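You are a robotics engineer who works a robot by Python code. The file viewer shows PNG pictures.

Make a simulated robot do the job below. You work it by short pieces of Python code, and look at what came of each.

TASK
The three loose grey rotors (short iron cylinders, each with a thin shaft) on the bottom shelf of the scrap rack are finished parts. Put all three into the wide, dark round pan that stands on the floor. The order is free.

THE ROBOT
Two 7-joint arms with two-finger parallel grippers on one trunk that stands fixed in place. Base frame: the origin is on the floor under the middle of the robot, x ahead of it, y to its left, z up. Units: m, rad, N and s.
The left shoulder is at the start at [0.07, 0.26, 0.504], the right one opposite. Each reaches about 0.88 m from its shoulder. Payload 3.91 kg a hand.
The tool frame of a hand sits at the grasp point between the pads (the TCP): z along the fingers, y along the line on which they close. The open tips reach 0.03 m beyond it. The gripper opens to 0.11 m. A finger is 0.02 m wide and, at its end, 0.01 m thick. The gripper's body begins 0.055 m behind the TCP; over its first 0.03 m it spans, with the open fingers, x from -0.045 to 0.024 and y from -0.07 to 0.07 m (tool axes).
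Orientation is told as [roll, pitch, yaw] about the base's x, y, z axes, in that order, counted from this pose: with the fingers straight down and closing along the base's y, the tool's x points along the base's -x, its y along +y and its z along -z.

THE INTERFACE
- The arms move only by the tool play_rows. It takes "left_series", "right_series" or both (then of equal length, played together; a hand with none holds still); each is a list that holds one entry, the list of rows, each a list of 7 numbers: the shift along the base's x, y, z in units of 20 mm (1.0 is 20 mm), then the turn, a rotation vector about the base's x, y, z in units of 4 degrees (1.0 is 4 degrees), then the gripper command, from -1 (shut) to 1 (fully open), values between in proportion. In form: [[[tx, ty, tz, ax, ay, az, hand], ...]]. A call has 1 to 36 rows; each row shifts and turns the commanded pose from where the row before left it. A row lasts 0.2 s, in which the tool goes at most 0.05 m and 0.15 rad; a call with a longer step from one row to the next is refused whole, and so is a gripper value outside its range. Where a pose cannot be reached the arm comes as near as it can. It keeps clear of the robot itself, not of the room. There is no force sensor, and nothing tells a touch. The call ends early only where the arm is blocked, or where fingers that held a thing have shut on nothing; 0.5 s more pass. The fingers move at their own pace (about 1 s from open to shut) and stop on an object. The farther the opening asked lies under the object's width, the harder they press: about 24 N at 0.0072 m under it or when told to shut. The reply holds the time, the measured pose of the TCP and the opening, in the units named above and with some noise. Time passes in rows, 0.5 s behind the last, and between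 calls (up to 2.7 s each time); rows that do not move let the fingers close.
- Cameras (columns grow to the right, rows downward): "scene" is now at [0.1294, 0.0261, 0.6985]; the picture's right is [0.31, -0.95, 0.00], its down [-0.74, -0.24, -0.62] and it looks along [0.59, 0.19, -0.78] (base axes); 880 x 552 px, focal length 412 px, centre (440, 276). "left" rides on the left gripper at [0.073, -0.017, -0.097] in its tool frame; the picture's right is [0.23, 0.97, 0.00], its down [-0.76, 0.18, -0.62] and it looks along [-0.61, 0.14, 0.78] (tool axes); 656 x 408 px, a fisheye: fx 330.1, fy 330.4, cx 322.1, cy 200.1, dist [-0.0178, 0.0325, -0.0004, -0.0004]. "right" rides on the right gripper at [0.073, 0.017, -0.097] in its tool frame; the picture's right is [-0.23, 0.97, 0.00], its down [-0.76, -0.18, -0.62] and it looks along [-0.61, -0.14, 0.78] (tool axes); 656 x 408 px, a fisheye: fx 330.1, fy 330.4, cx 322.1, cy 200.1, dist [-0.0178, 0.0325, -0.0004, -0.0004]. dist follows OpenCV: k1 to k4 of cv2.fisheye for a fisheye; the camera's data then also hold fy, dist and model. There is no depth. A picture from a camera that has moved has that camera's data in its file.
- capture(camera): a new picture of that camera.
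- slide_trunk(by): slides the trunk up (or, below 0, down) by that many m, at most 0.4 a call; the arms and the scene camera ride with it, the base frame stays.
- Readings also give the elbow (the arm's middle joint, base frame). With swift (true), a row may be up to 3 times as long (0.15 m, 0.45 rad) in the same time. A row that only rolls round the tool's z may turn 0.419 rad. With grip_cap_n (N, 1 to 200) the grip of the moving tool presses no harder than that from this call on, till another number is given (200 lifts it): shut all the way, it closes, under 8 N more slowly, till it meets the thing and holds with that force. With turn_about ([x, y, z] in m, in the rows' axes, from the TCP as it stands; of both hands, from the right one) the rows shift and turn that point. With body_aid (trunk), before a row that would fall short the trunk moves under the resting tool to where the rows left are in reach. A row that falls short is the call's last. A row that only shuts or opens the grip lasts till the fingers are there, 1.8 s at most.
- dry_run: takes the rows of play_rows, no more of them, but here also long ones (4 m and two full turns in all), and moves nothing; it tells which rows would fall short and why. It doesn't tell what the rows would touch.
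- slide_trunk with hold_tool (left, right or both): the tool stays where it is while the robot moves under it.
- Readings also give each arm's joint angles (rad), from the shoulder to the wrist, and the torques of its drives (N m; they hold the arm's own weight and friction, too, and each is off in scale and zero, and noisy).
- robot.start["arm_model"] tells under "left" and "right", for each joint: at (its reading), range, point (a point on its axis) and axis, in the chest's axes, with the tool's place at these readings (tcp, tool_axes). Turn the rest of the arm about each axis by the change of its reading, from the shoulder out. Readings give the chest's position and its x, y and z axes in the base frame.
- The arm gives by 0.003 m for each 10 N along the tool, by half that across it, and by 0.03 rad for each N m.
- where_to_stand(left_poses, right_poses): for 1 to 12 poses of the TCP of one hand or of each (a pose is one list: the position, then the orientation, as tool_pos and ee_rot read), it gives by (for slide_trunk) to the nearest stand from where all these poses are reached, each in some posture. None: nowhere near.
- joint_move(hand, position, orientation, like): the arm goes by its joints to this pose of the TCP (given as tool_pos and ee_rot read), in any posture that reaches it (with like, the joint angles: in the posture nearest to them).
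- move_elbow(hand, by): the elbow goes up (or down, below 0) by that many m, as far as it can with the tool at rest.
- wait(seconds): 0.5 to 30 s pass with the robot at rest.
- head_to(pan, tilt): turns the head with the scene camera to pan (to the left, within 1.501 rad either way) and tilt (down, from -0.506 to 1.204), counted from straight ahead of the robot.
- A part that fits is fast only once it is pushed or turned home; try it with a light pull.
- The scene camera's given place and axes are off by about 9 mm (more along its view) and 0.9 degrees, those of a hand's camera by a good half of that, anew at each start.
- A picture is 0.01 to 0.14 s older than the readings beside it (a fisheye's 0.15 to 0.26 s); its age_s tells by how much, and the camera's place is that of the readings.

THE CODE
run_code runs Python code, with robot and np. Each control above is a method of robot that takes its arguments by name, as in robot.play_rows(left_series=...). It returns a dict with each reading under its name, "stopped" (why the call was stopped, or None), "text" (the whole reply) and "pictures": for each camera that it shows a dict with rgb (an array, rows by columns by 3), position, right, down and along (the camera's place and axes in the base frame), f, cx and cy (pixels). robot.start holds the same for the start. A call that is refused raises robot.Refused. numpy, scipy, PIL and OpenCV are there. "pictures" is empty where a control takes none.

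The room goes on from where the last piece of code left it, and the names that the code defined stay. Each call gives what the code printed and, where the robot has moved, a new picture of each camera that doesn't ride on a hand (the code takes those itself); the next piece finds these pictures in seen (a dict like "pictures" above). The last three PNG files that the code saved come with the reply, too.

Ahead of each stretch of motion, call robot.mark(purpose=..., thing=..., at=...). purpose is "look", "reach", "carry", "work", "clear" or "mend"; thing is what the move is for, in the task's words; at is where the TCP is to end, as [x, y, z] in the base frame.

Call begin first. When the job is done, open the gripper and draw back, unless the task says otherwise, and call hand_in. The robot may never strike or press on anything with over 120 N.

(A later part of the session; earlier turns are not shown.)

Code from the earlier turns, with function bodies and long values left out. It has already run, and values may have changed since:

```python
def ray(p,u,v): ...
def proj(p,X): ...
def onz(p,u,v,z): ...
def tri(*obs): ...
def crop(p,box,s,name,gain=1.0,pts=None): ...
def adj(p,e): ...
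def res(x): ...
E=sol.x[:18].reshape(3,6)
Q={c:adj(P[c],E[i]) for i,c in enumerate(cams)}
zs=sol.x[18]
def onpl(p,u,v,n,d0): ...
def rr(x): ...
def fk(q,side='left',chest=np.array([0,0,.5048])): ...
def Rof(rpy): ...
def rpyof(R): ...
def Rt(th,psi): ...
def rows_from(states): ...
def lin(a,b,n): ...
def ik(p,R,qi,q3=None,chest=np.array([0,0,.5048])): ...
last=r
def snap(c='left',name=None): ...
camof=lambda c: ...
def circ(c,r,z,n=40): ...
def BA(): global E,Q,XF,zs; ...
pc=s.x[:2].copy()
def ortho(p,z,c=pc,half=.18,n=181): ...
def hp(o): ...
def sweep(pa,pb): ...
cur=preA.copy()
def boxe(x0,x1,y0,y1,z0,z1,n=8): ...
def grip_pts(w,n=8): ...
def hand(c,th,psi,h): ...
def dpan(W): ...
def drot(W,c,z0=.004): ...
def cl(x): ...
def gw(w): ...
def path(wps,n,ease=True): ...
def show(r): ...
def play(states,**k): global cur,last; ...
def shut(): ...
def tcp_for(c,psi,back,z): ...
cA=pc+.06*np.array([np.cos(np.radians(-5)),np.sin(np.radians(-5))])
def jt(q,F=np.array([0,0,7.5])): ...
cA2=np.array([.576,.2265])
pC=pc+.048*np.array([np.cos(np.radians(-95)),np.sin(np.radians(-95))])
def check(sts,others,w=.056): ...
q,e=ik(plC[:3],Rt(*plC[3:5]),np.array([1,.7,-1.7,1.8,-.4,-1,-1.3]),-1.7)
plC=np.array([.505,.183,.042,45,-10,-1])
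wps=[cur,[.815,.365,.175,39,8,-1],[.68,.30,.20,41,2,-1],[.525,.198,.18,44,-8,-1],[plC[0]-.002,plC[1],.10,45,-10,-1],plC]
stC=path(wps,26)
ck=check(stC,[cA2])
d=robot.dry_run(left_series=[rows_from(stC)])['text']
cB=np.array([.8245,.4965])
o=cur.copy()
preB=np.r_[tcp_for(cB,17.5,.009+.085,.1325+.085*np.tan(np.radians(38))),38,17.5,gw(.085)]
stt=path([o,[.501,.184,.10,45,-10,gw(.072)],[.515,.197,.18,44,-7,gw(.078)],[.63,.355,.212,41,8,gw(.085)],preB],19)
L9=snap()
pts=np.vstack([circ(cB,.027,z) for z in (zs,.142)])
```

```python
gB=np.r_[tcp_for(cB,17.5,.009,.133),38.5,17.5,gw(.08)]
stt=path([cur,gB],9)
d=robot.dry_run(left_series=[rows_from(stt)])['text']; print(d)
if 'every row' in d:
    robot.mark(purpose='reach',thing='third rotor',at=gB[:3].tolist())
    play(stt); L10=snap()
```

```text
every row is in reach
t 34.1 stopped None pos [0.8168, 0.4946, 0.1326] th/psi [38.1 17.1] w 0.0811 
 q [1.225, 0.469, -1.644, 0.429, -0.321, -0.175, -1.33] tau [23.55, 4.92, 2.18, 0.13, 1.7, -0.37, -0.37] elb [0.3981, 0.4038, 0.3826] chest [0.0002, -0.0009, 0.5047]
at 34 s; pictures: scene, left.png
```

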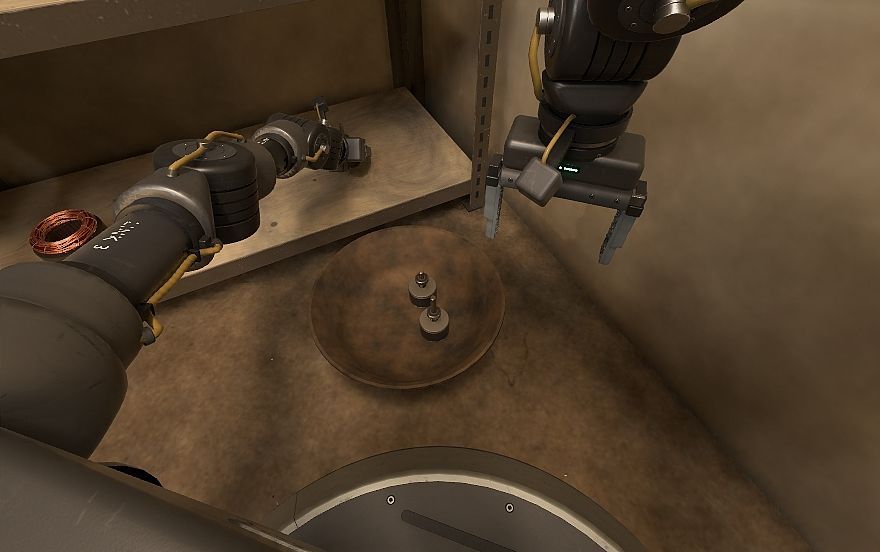

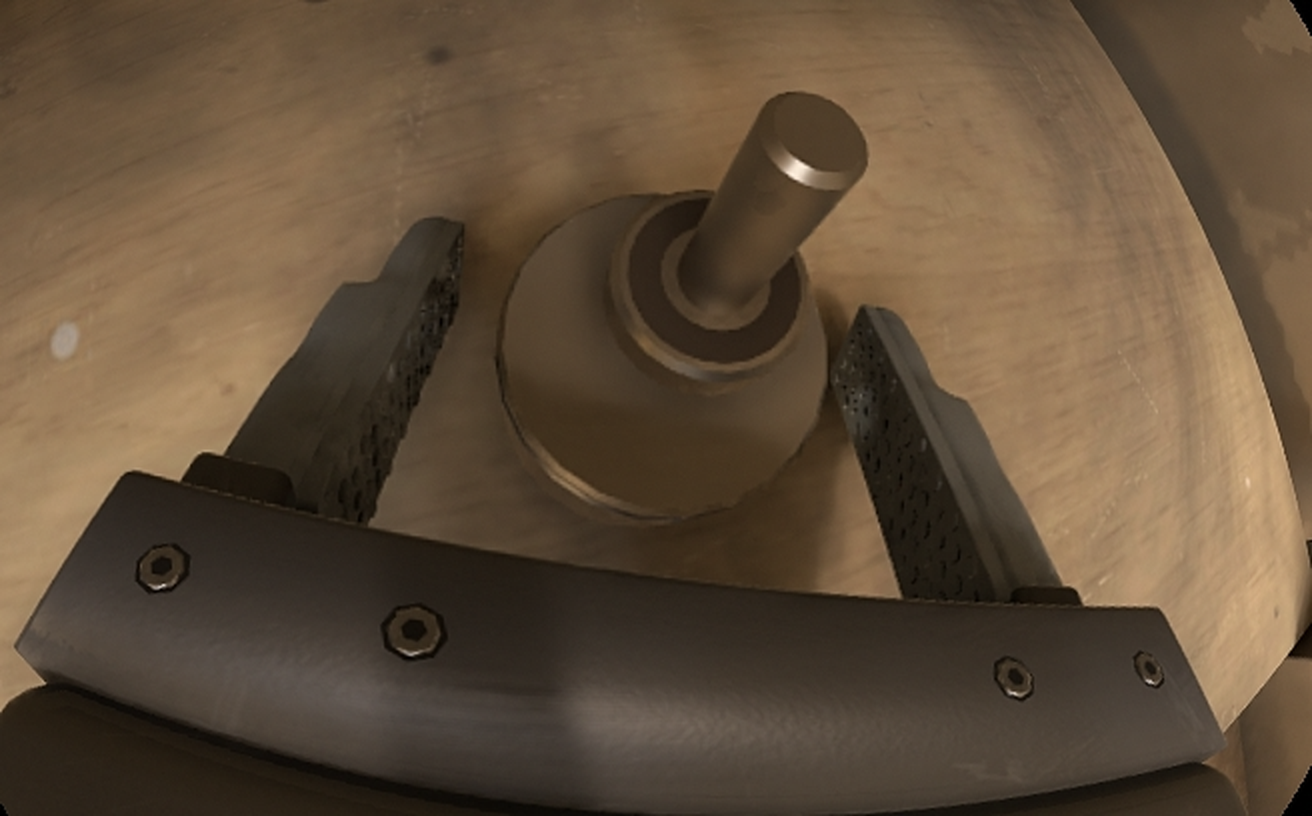

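```python
cC2=onz(Q['scene'],433.5,319.5,.049)[:2]+[.002,.002]; print(cC2)
shut()
plB=np.array([.517,.281,.0415,44,0,-1])
wps=[cur,[.79,.485,.175,38.5,17,-1],[.67,.39,.20,41,10,-1],[.542,.297,.18,43,2,-1],[plB[0]-.002,plB[1]+.001,.10,44,0,-1],plB]
stB=path(wps,26)
ck=check(stB,[cA2,cC2]); print(ck); print(check(stB[-1:],[cA2,cC2],.069))
d=robot.dry_run(left_series=[rows_from(stB)])['text']; print(d)
if 'every row' in d and ck.min()>.008 and .05<last['left_gripper_width']<.06:
    robot.mark(purpose='carry',thing='third rotor',at=plB[:3].tolist())
    play(stB); R11=snap('right')
L11=snap()
```

```text
[0.511 0.181]
t 35.4 stopped None pos [0.8176, 0.4931, 0.1334] th/psi [38.5 17.3] w 0.0556 
 q [1.227, 0.464, -1.644, 0.415, -0.332, -0.168, -1.332] tau [23.56, 3.97, 2.25, 1.49, 1.84, -0.05, -0.41] elb [0.4018, 0.4018, 0.3852] chest [0.0001, -0.001, 0.5047]
[[0.123 0.124 0.125 0.128 0.132 0.134 0.131 0.123 0.114 0.107 0.106 0.092 0.079 0.076 0.072 0.073 0.079 0.082 0.079 0.068 0.052 0.041 0.032 0.027 0.02  0.016
  0.014]
 [0.172 0.172 0.173 0.17  0.166 0.166 0.159 0.156 0.155 0.135 0.118 0.103 0.093 0.085 0.065 0.047 0.04  0.033 0.024 0.023 0.025 0.019 0.01  0.008 0.007 0.007
  0.007]
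 [0.23  0.229 0.227 0.224 0.224 0.222 0.216 0.205 0.19  0.174 0.167 0.151 0.13  0.11  0.098 0.085 0.073 0.06  0.053 0.045 0.036 0.03  0.029 0.029 0.029 0.028
  0.028]]
[[0.01 ]
 [0.004]
 [0.022]]
every row is in reach
at 35 s; pictures: scene, left.png
```

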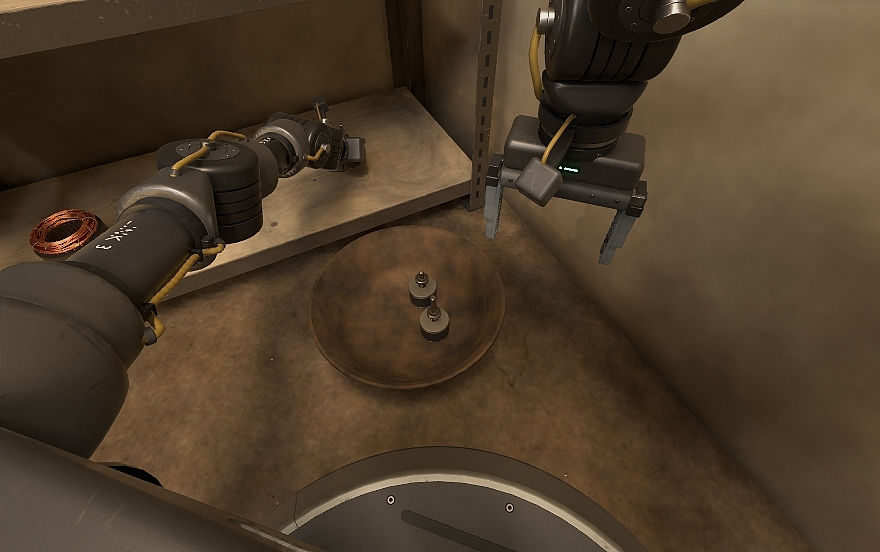

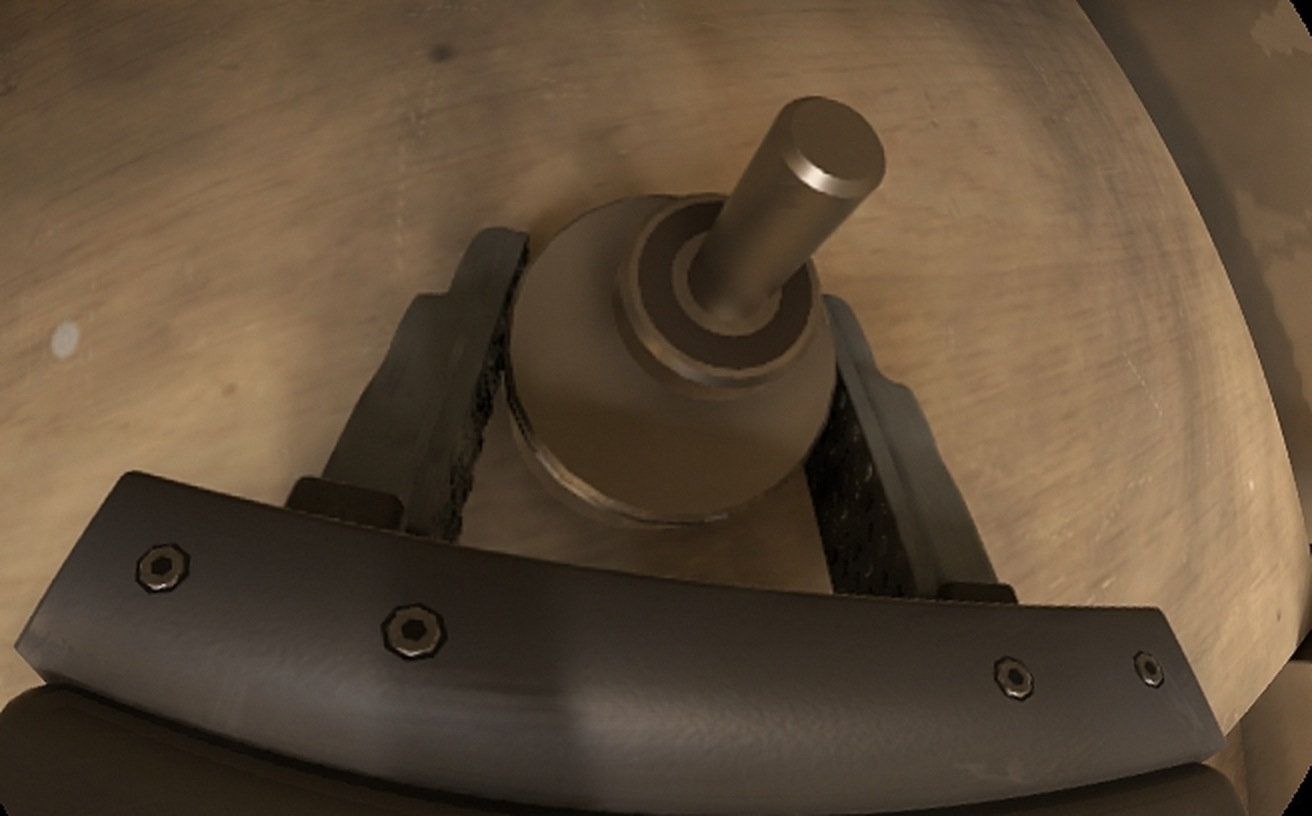

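```python
plB=np.array([.510,.280,.0415,44,0,-1])
wps=[cur,[.79,.485,.175,38.5,17,-1],[.67,.39,.20,41,10,-1],[.535,.296,.18,43,2,-1],[plB[0]-.002,plB[1]+.001,.10,44,0,-1],plB]
stB=path(wps,26)
ck=check(stB,[cA2,cC2]); print(ck.min(1)); print(check(stB[-1:],[cA2,cC2],.069))
d=robot.dry_run(left_series=[rows_from(stB)])['text']; print(d)
if 'every row' in d and ck.min()>.008:
    robot.mark(purpose='carry',thing='third rotor',at=plB[:3].tolist())
    play(stB); R11=snap('right')
L11=snap()
```

```text
[0.015 0.013 0.028]
[[0.011]
 [0.011]
 [0.021]]
every row is in reach
t 41.8 stopped None pos [0.5081, 0.2807, 0.0412] th/psi [43.9 -0.2] w 0.0556 
 q [0.944, 0.857, -1.904, 1.918, 0.229, -1.045, -1.552] tau [16.85, 9.41, 7.42, 8.27, 1.95, -0.02, -0.33] elb [0.282, 0.527, 0.3388] chest [0.0004, -0.0008, 0.5051]
at 42 s; pictures: scene, right.png, left.png
```

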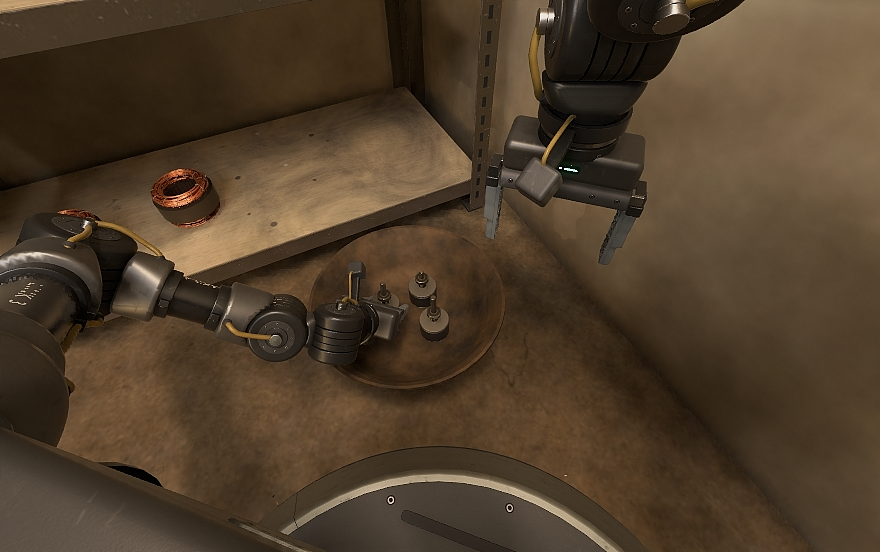

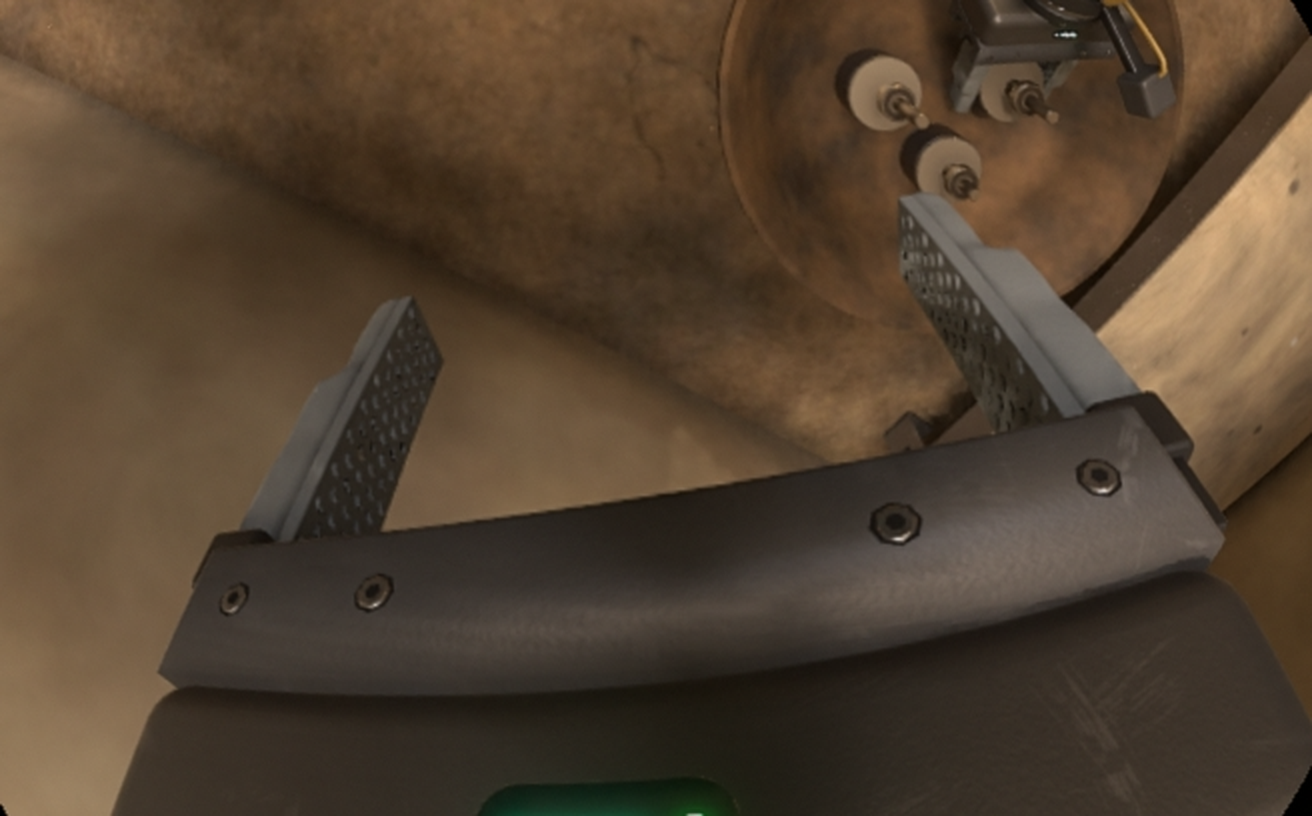

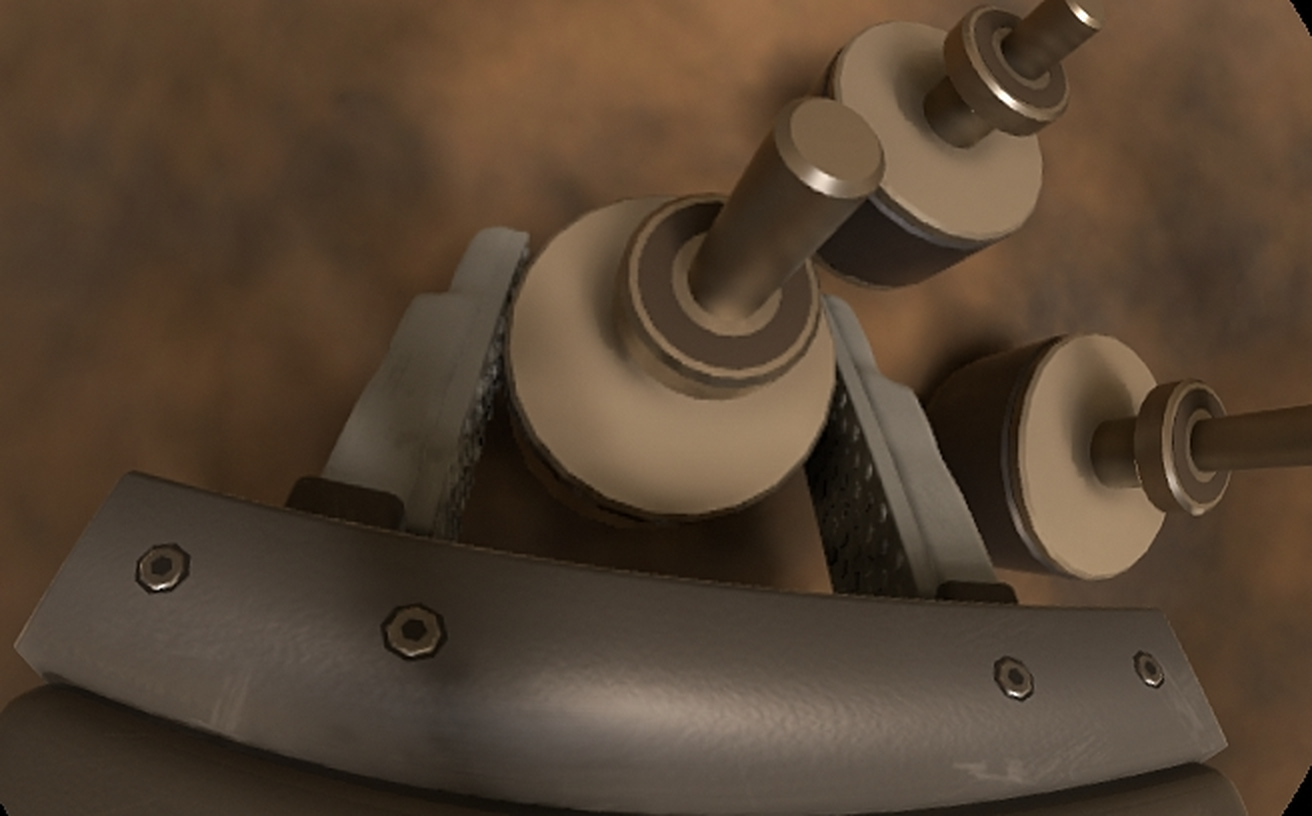

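```python
o=cur.copy(); o[5]=gw(.07)
end=np.array([.50,.31,.25,52,0,1])
stt=path([o,[.505,.281,.11,45,0,gw(.075)],end],11)
d=robot.dry_run(left_series=[rows_from(stt)])['text']; print(d)
if 'every row' in d:
    robot.mark(purpose='clear',thing='third rotor',at=end[:3].tolist())
    play([cur]+stt)
Sf=robot.capture(camera='scene')['pictures']['scene']
crop(Sf,(295,210,520,405),4,'a.png',1.5)
snap('right'); snap('left');
```

```text
every row is in reach
t 44.9 stopped None pos [0.4992, 0.3104, 0.2512] th/psi [52.1 -0.1] w 0.1084 
 q [1.681, 0.918, -1.857, 2.342, -1.244, -0.74, -0.229] tau [16.16, -0.09, 5.97, 1.11, 0.44, -0.72, -0.37] elb [0.3252, 0.5394, 0.5228] chest [0.0002, -0.0009, 0.5047]
at 45 s; pictures: scene, a.png, right.png, left.png
```

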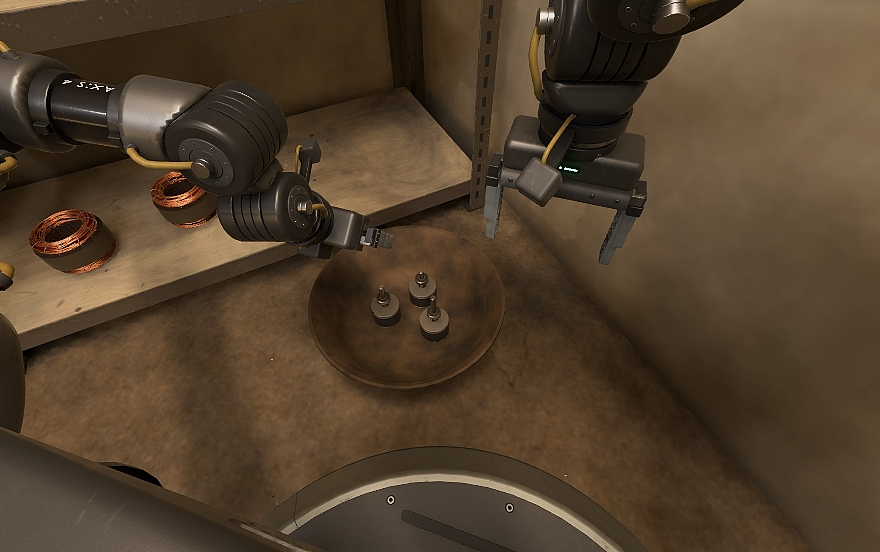

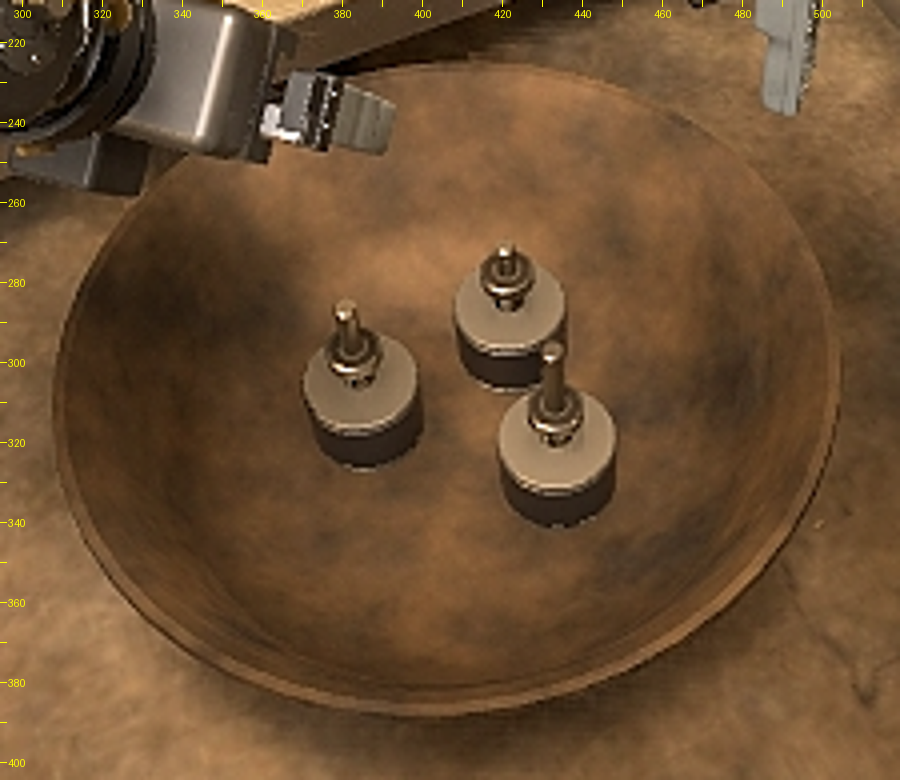

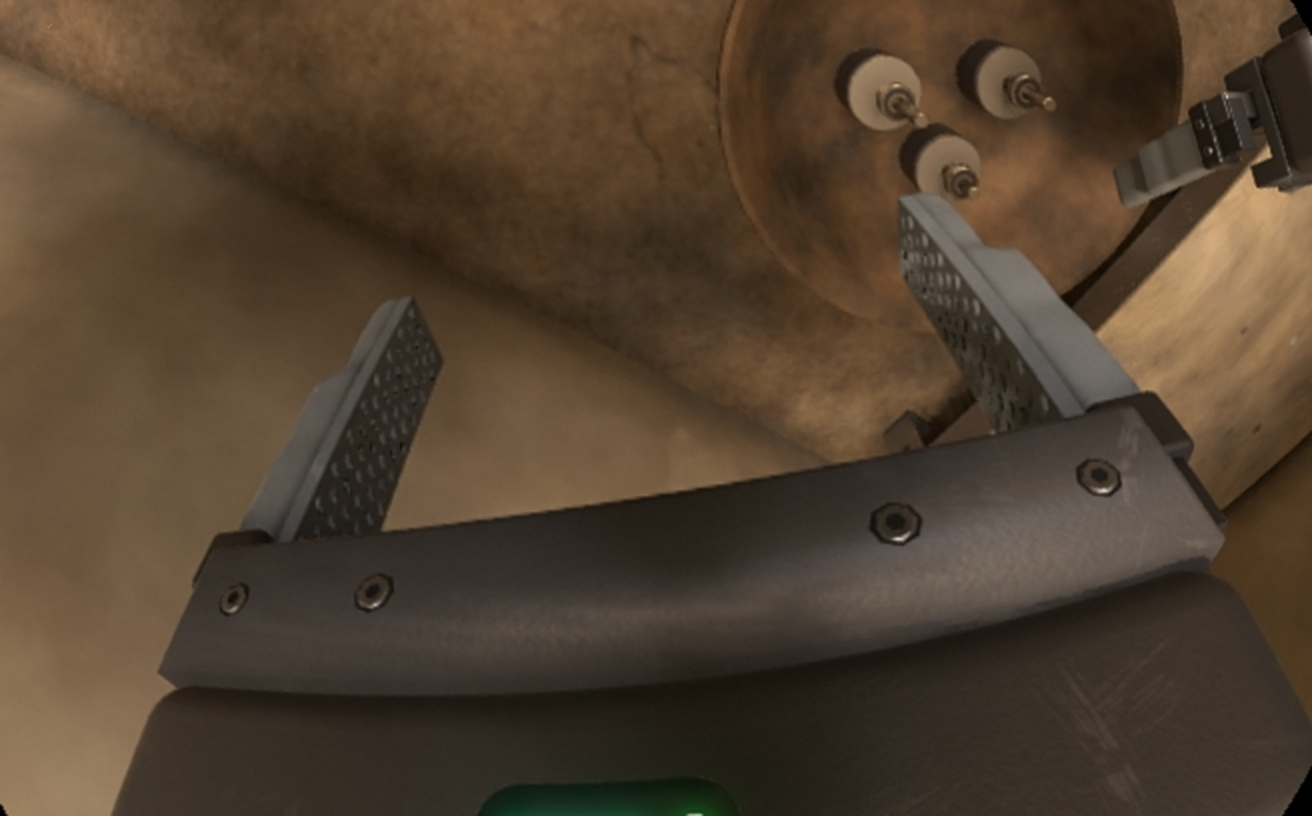

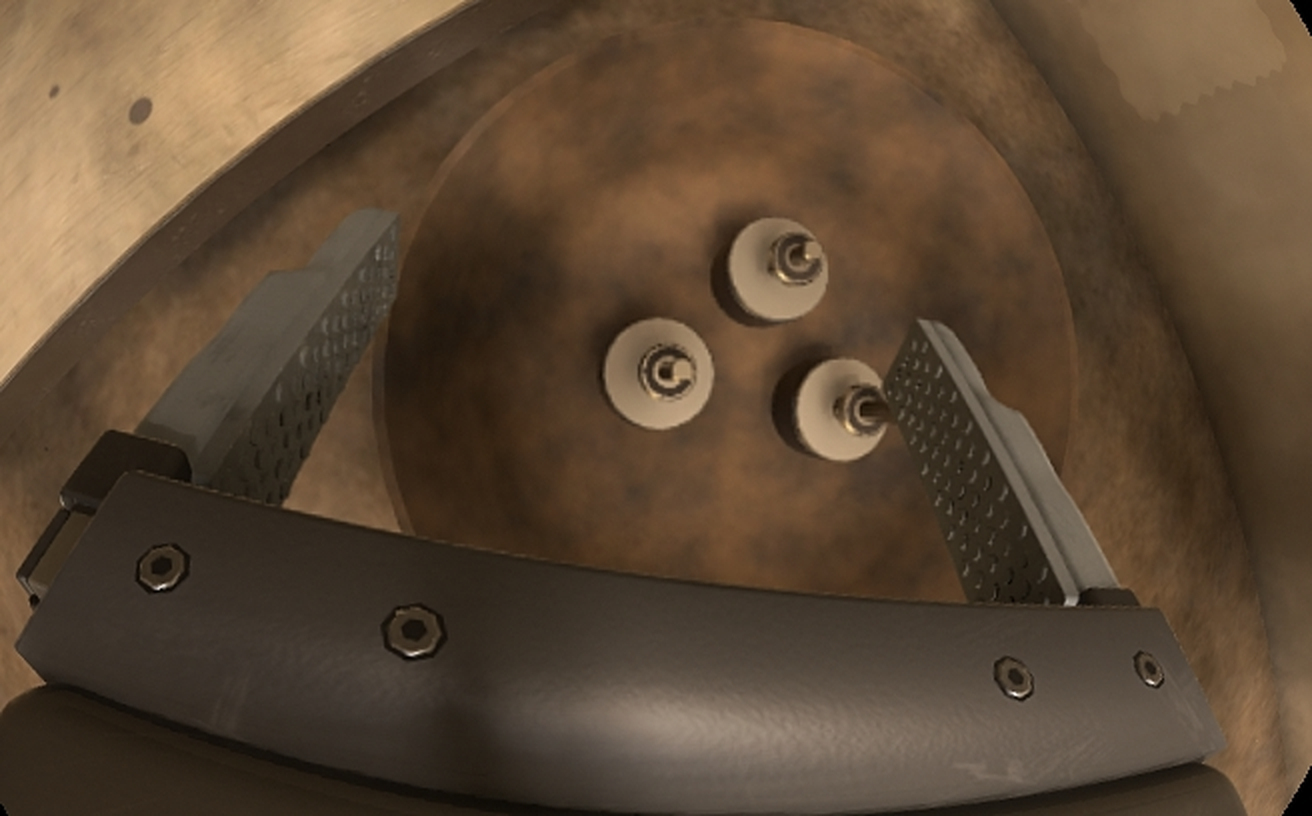

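Request:
hand_in()

```text
Handed in.
```

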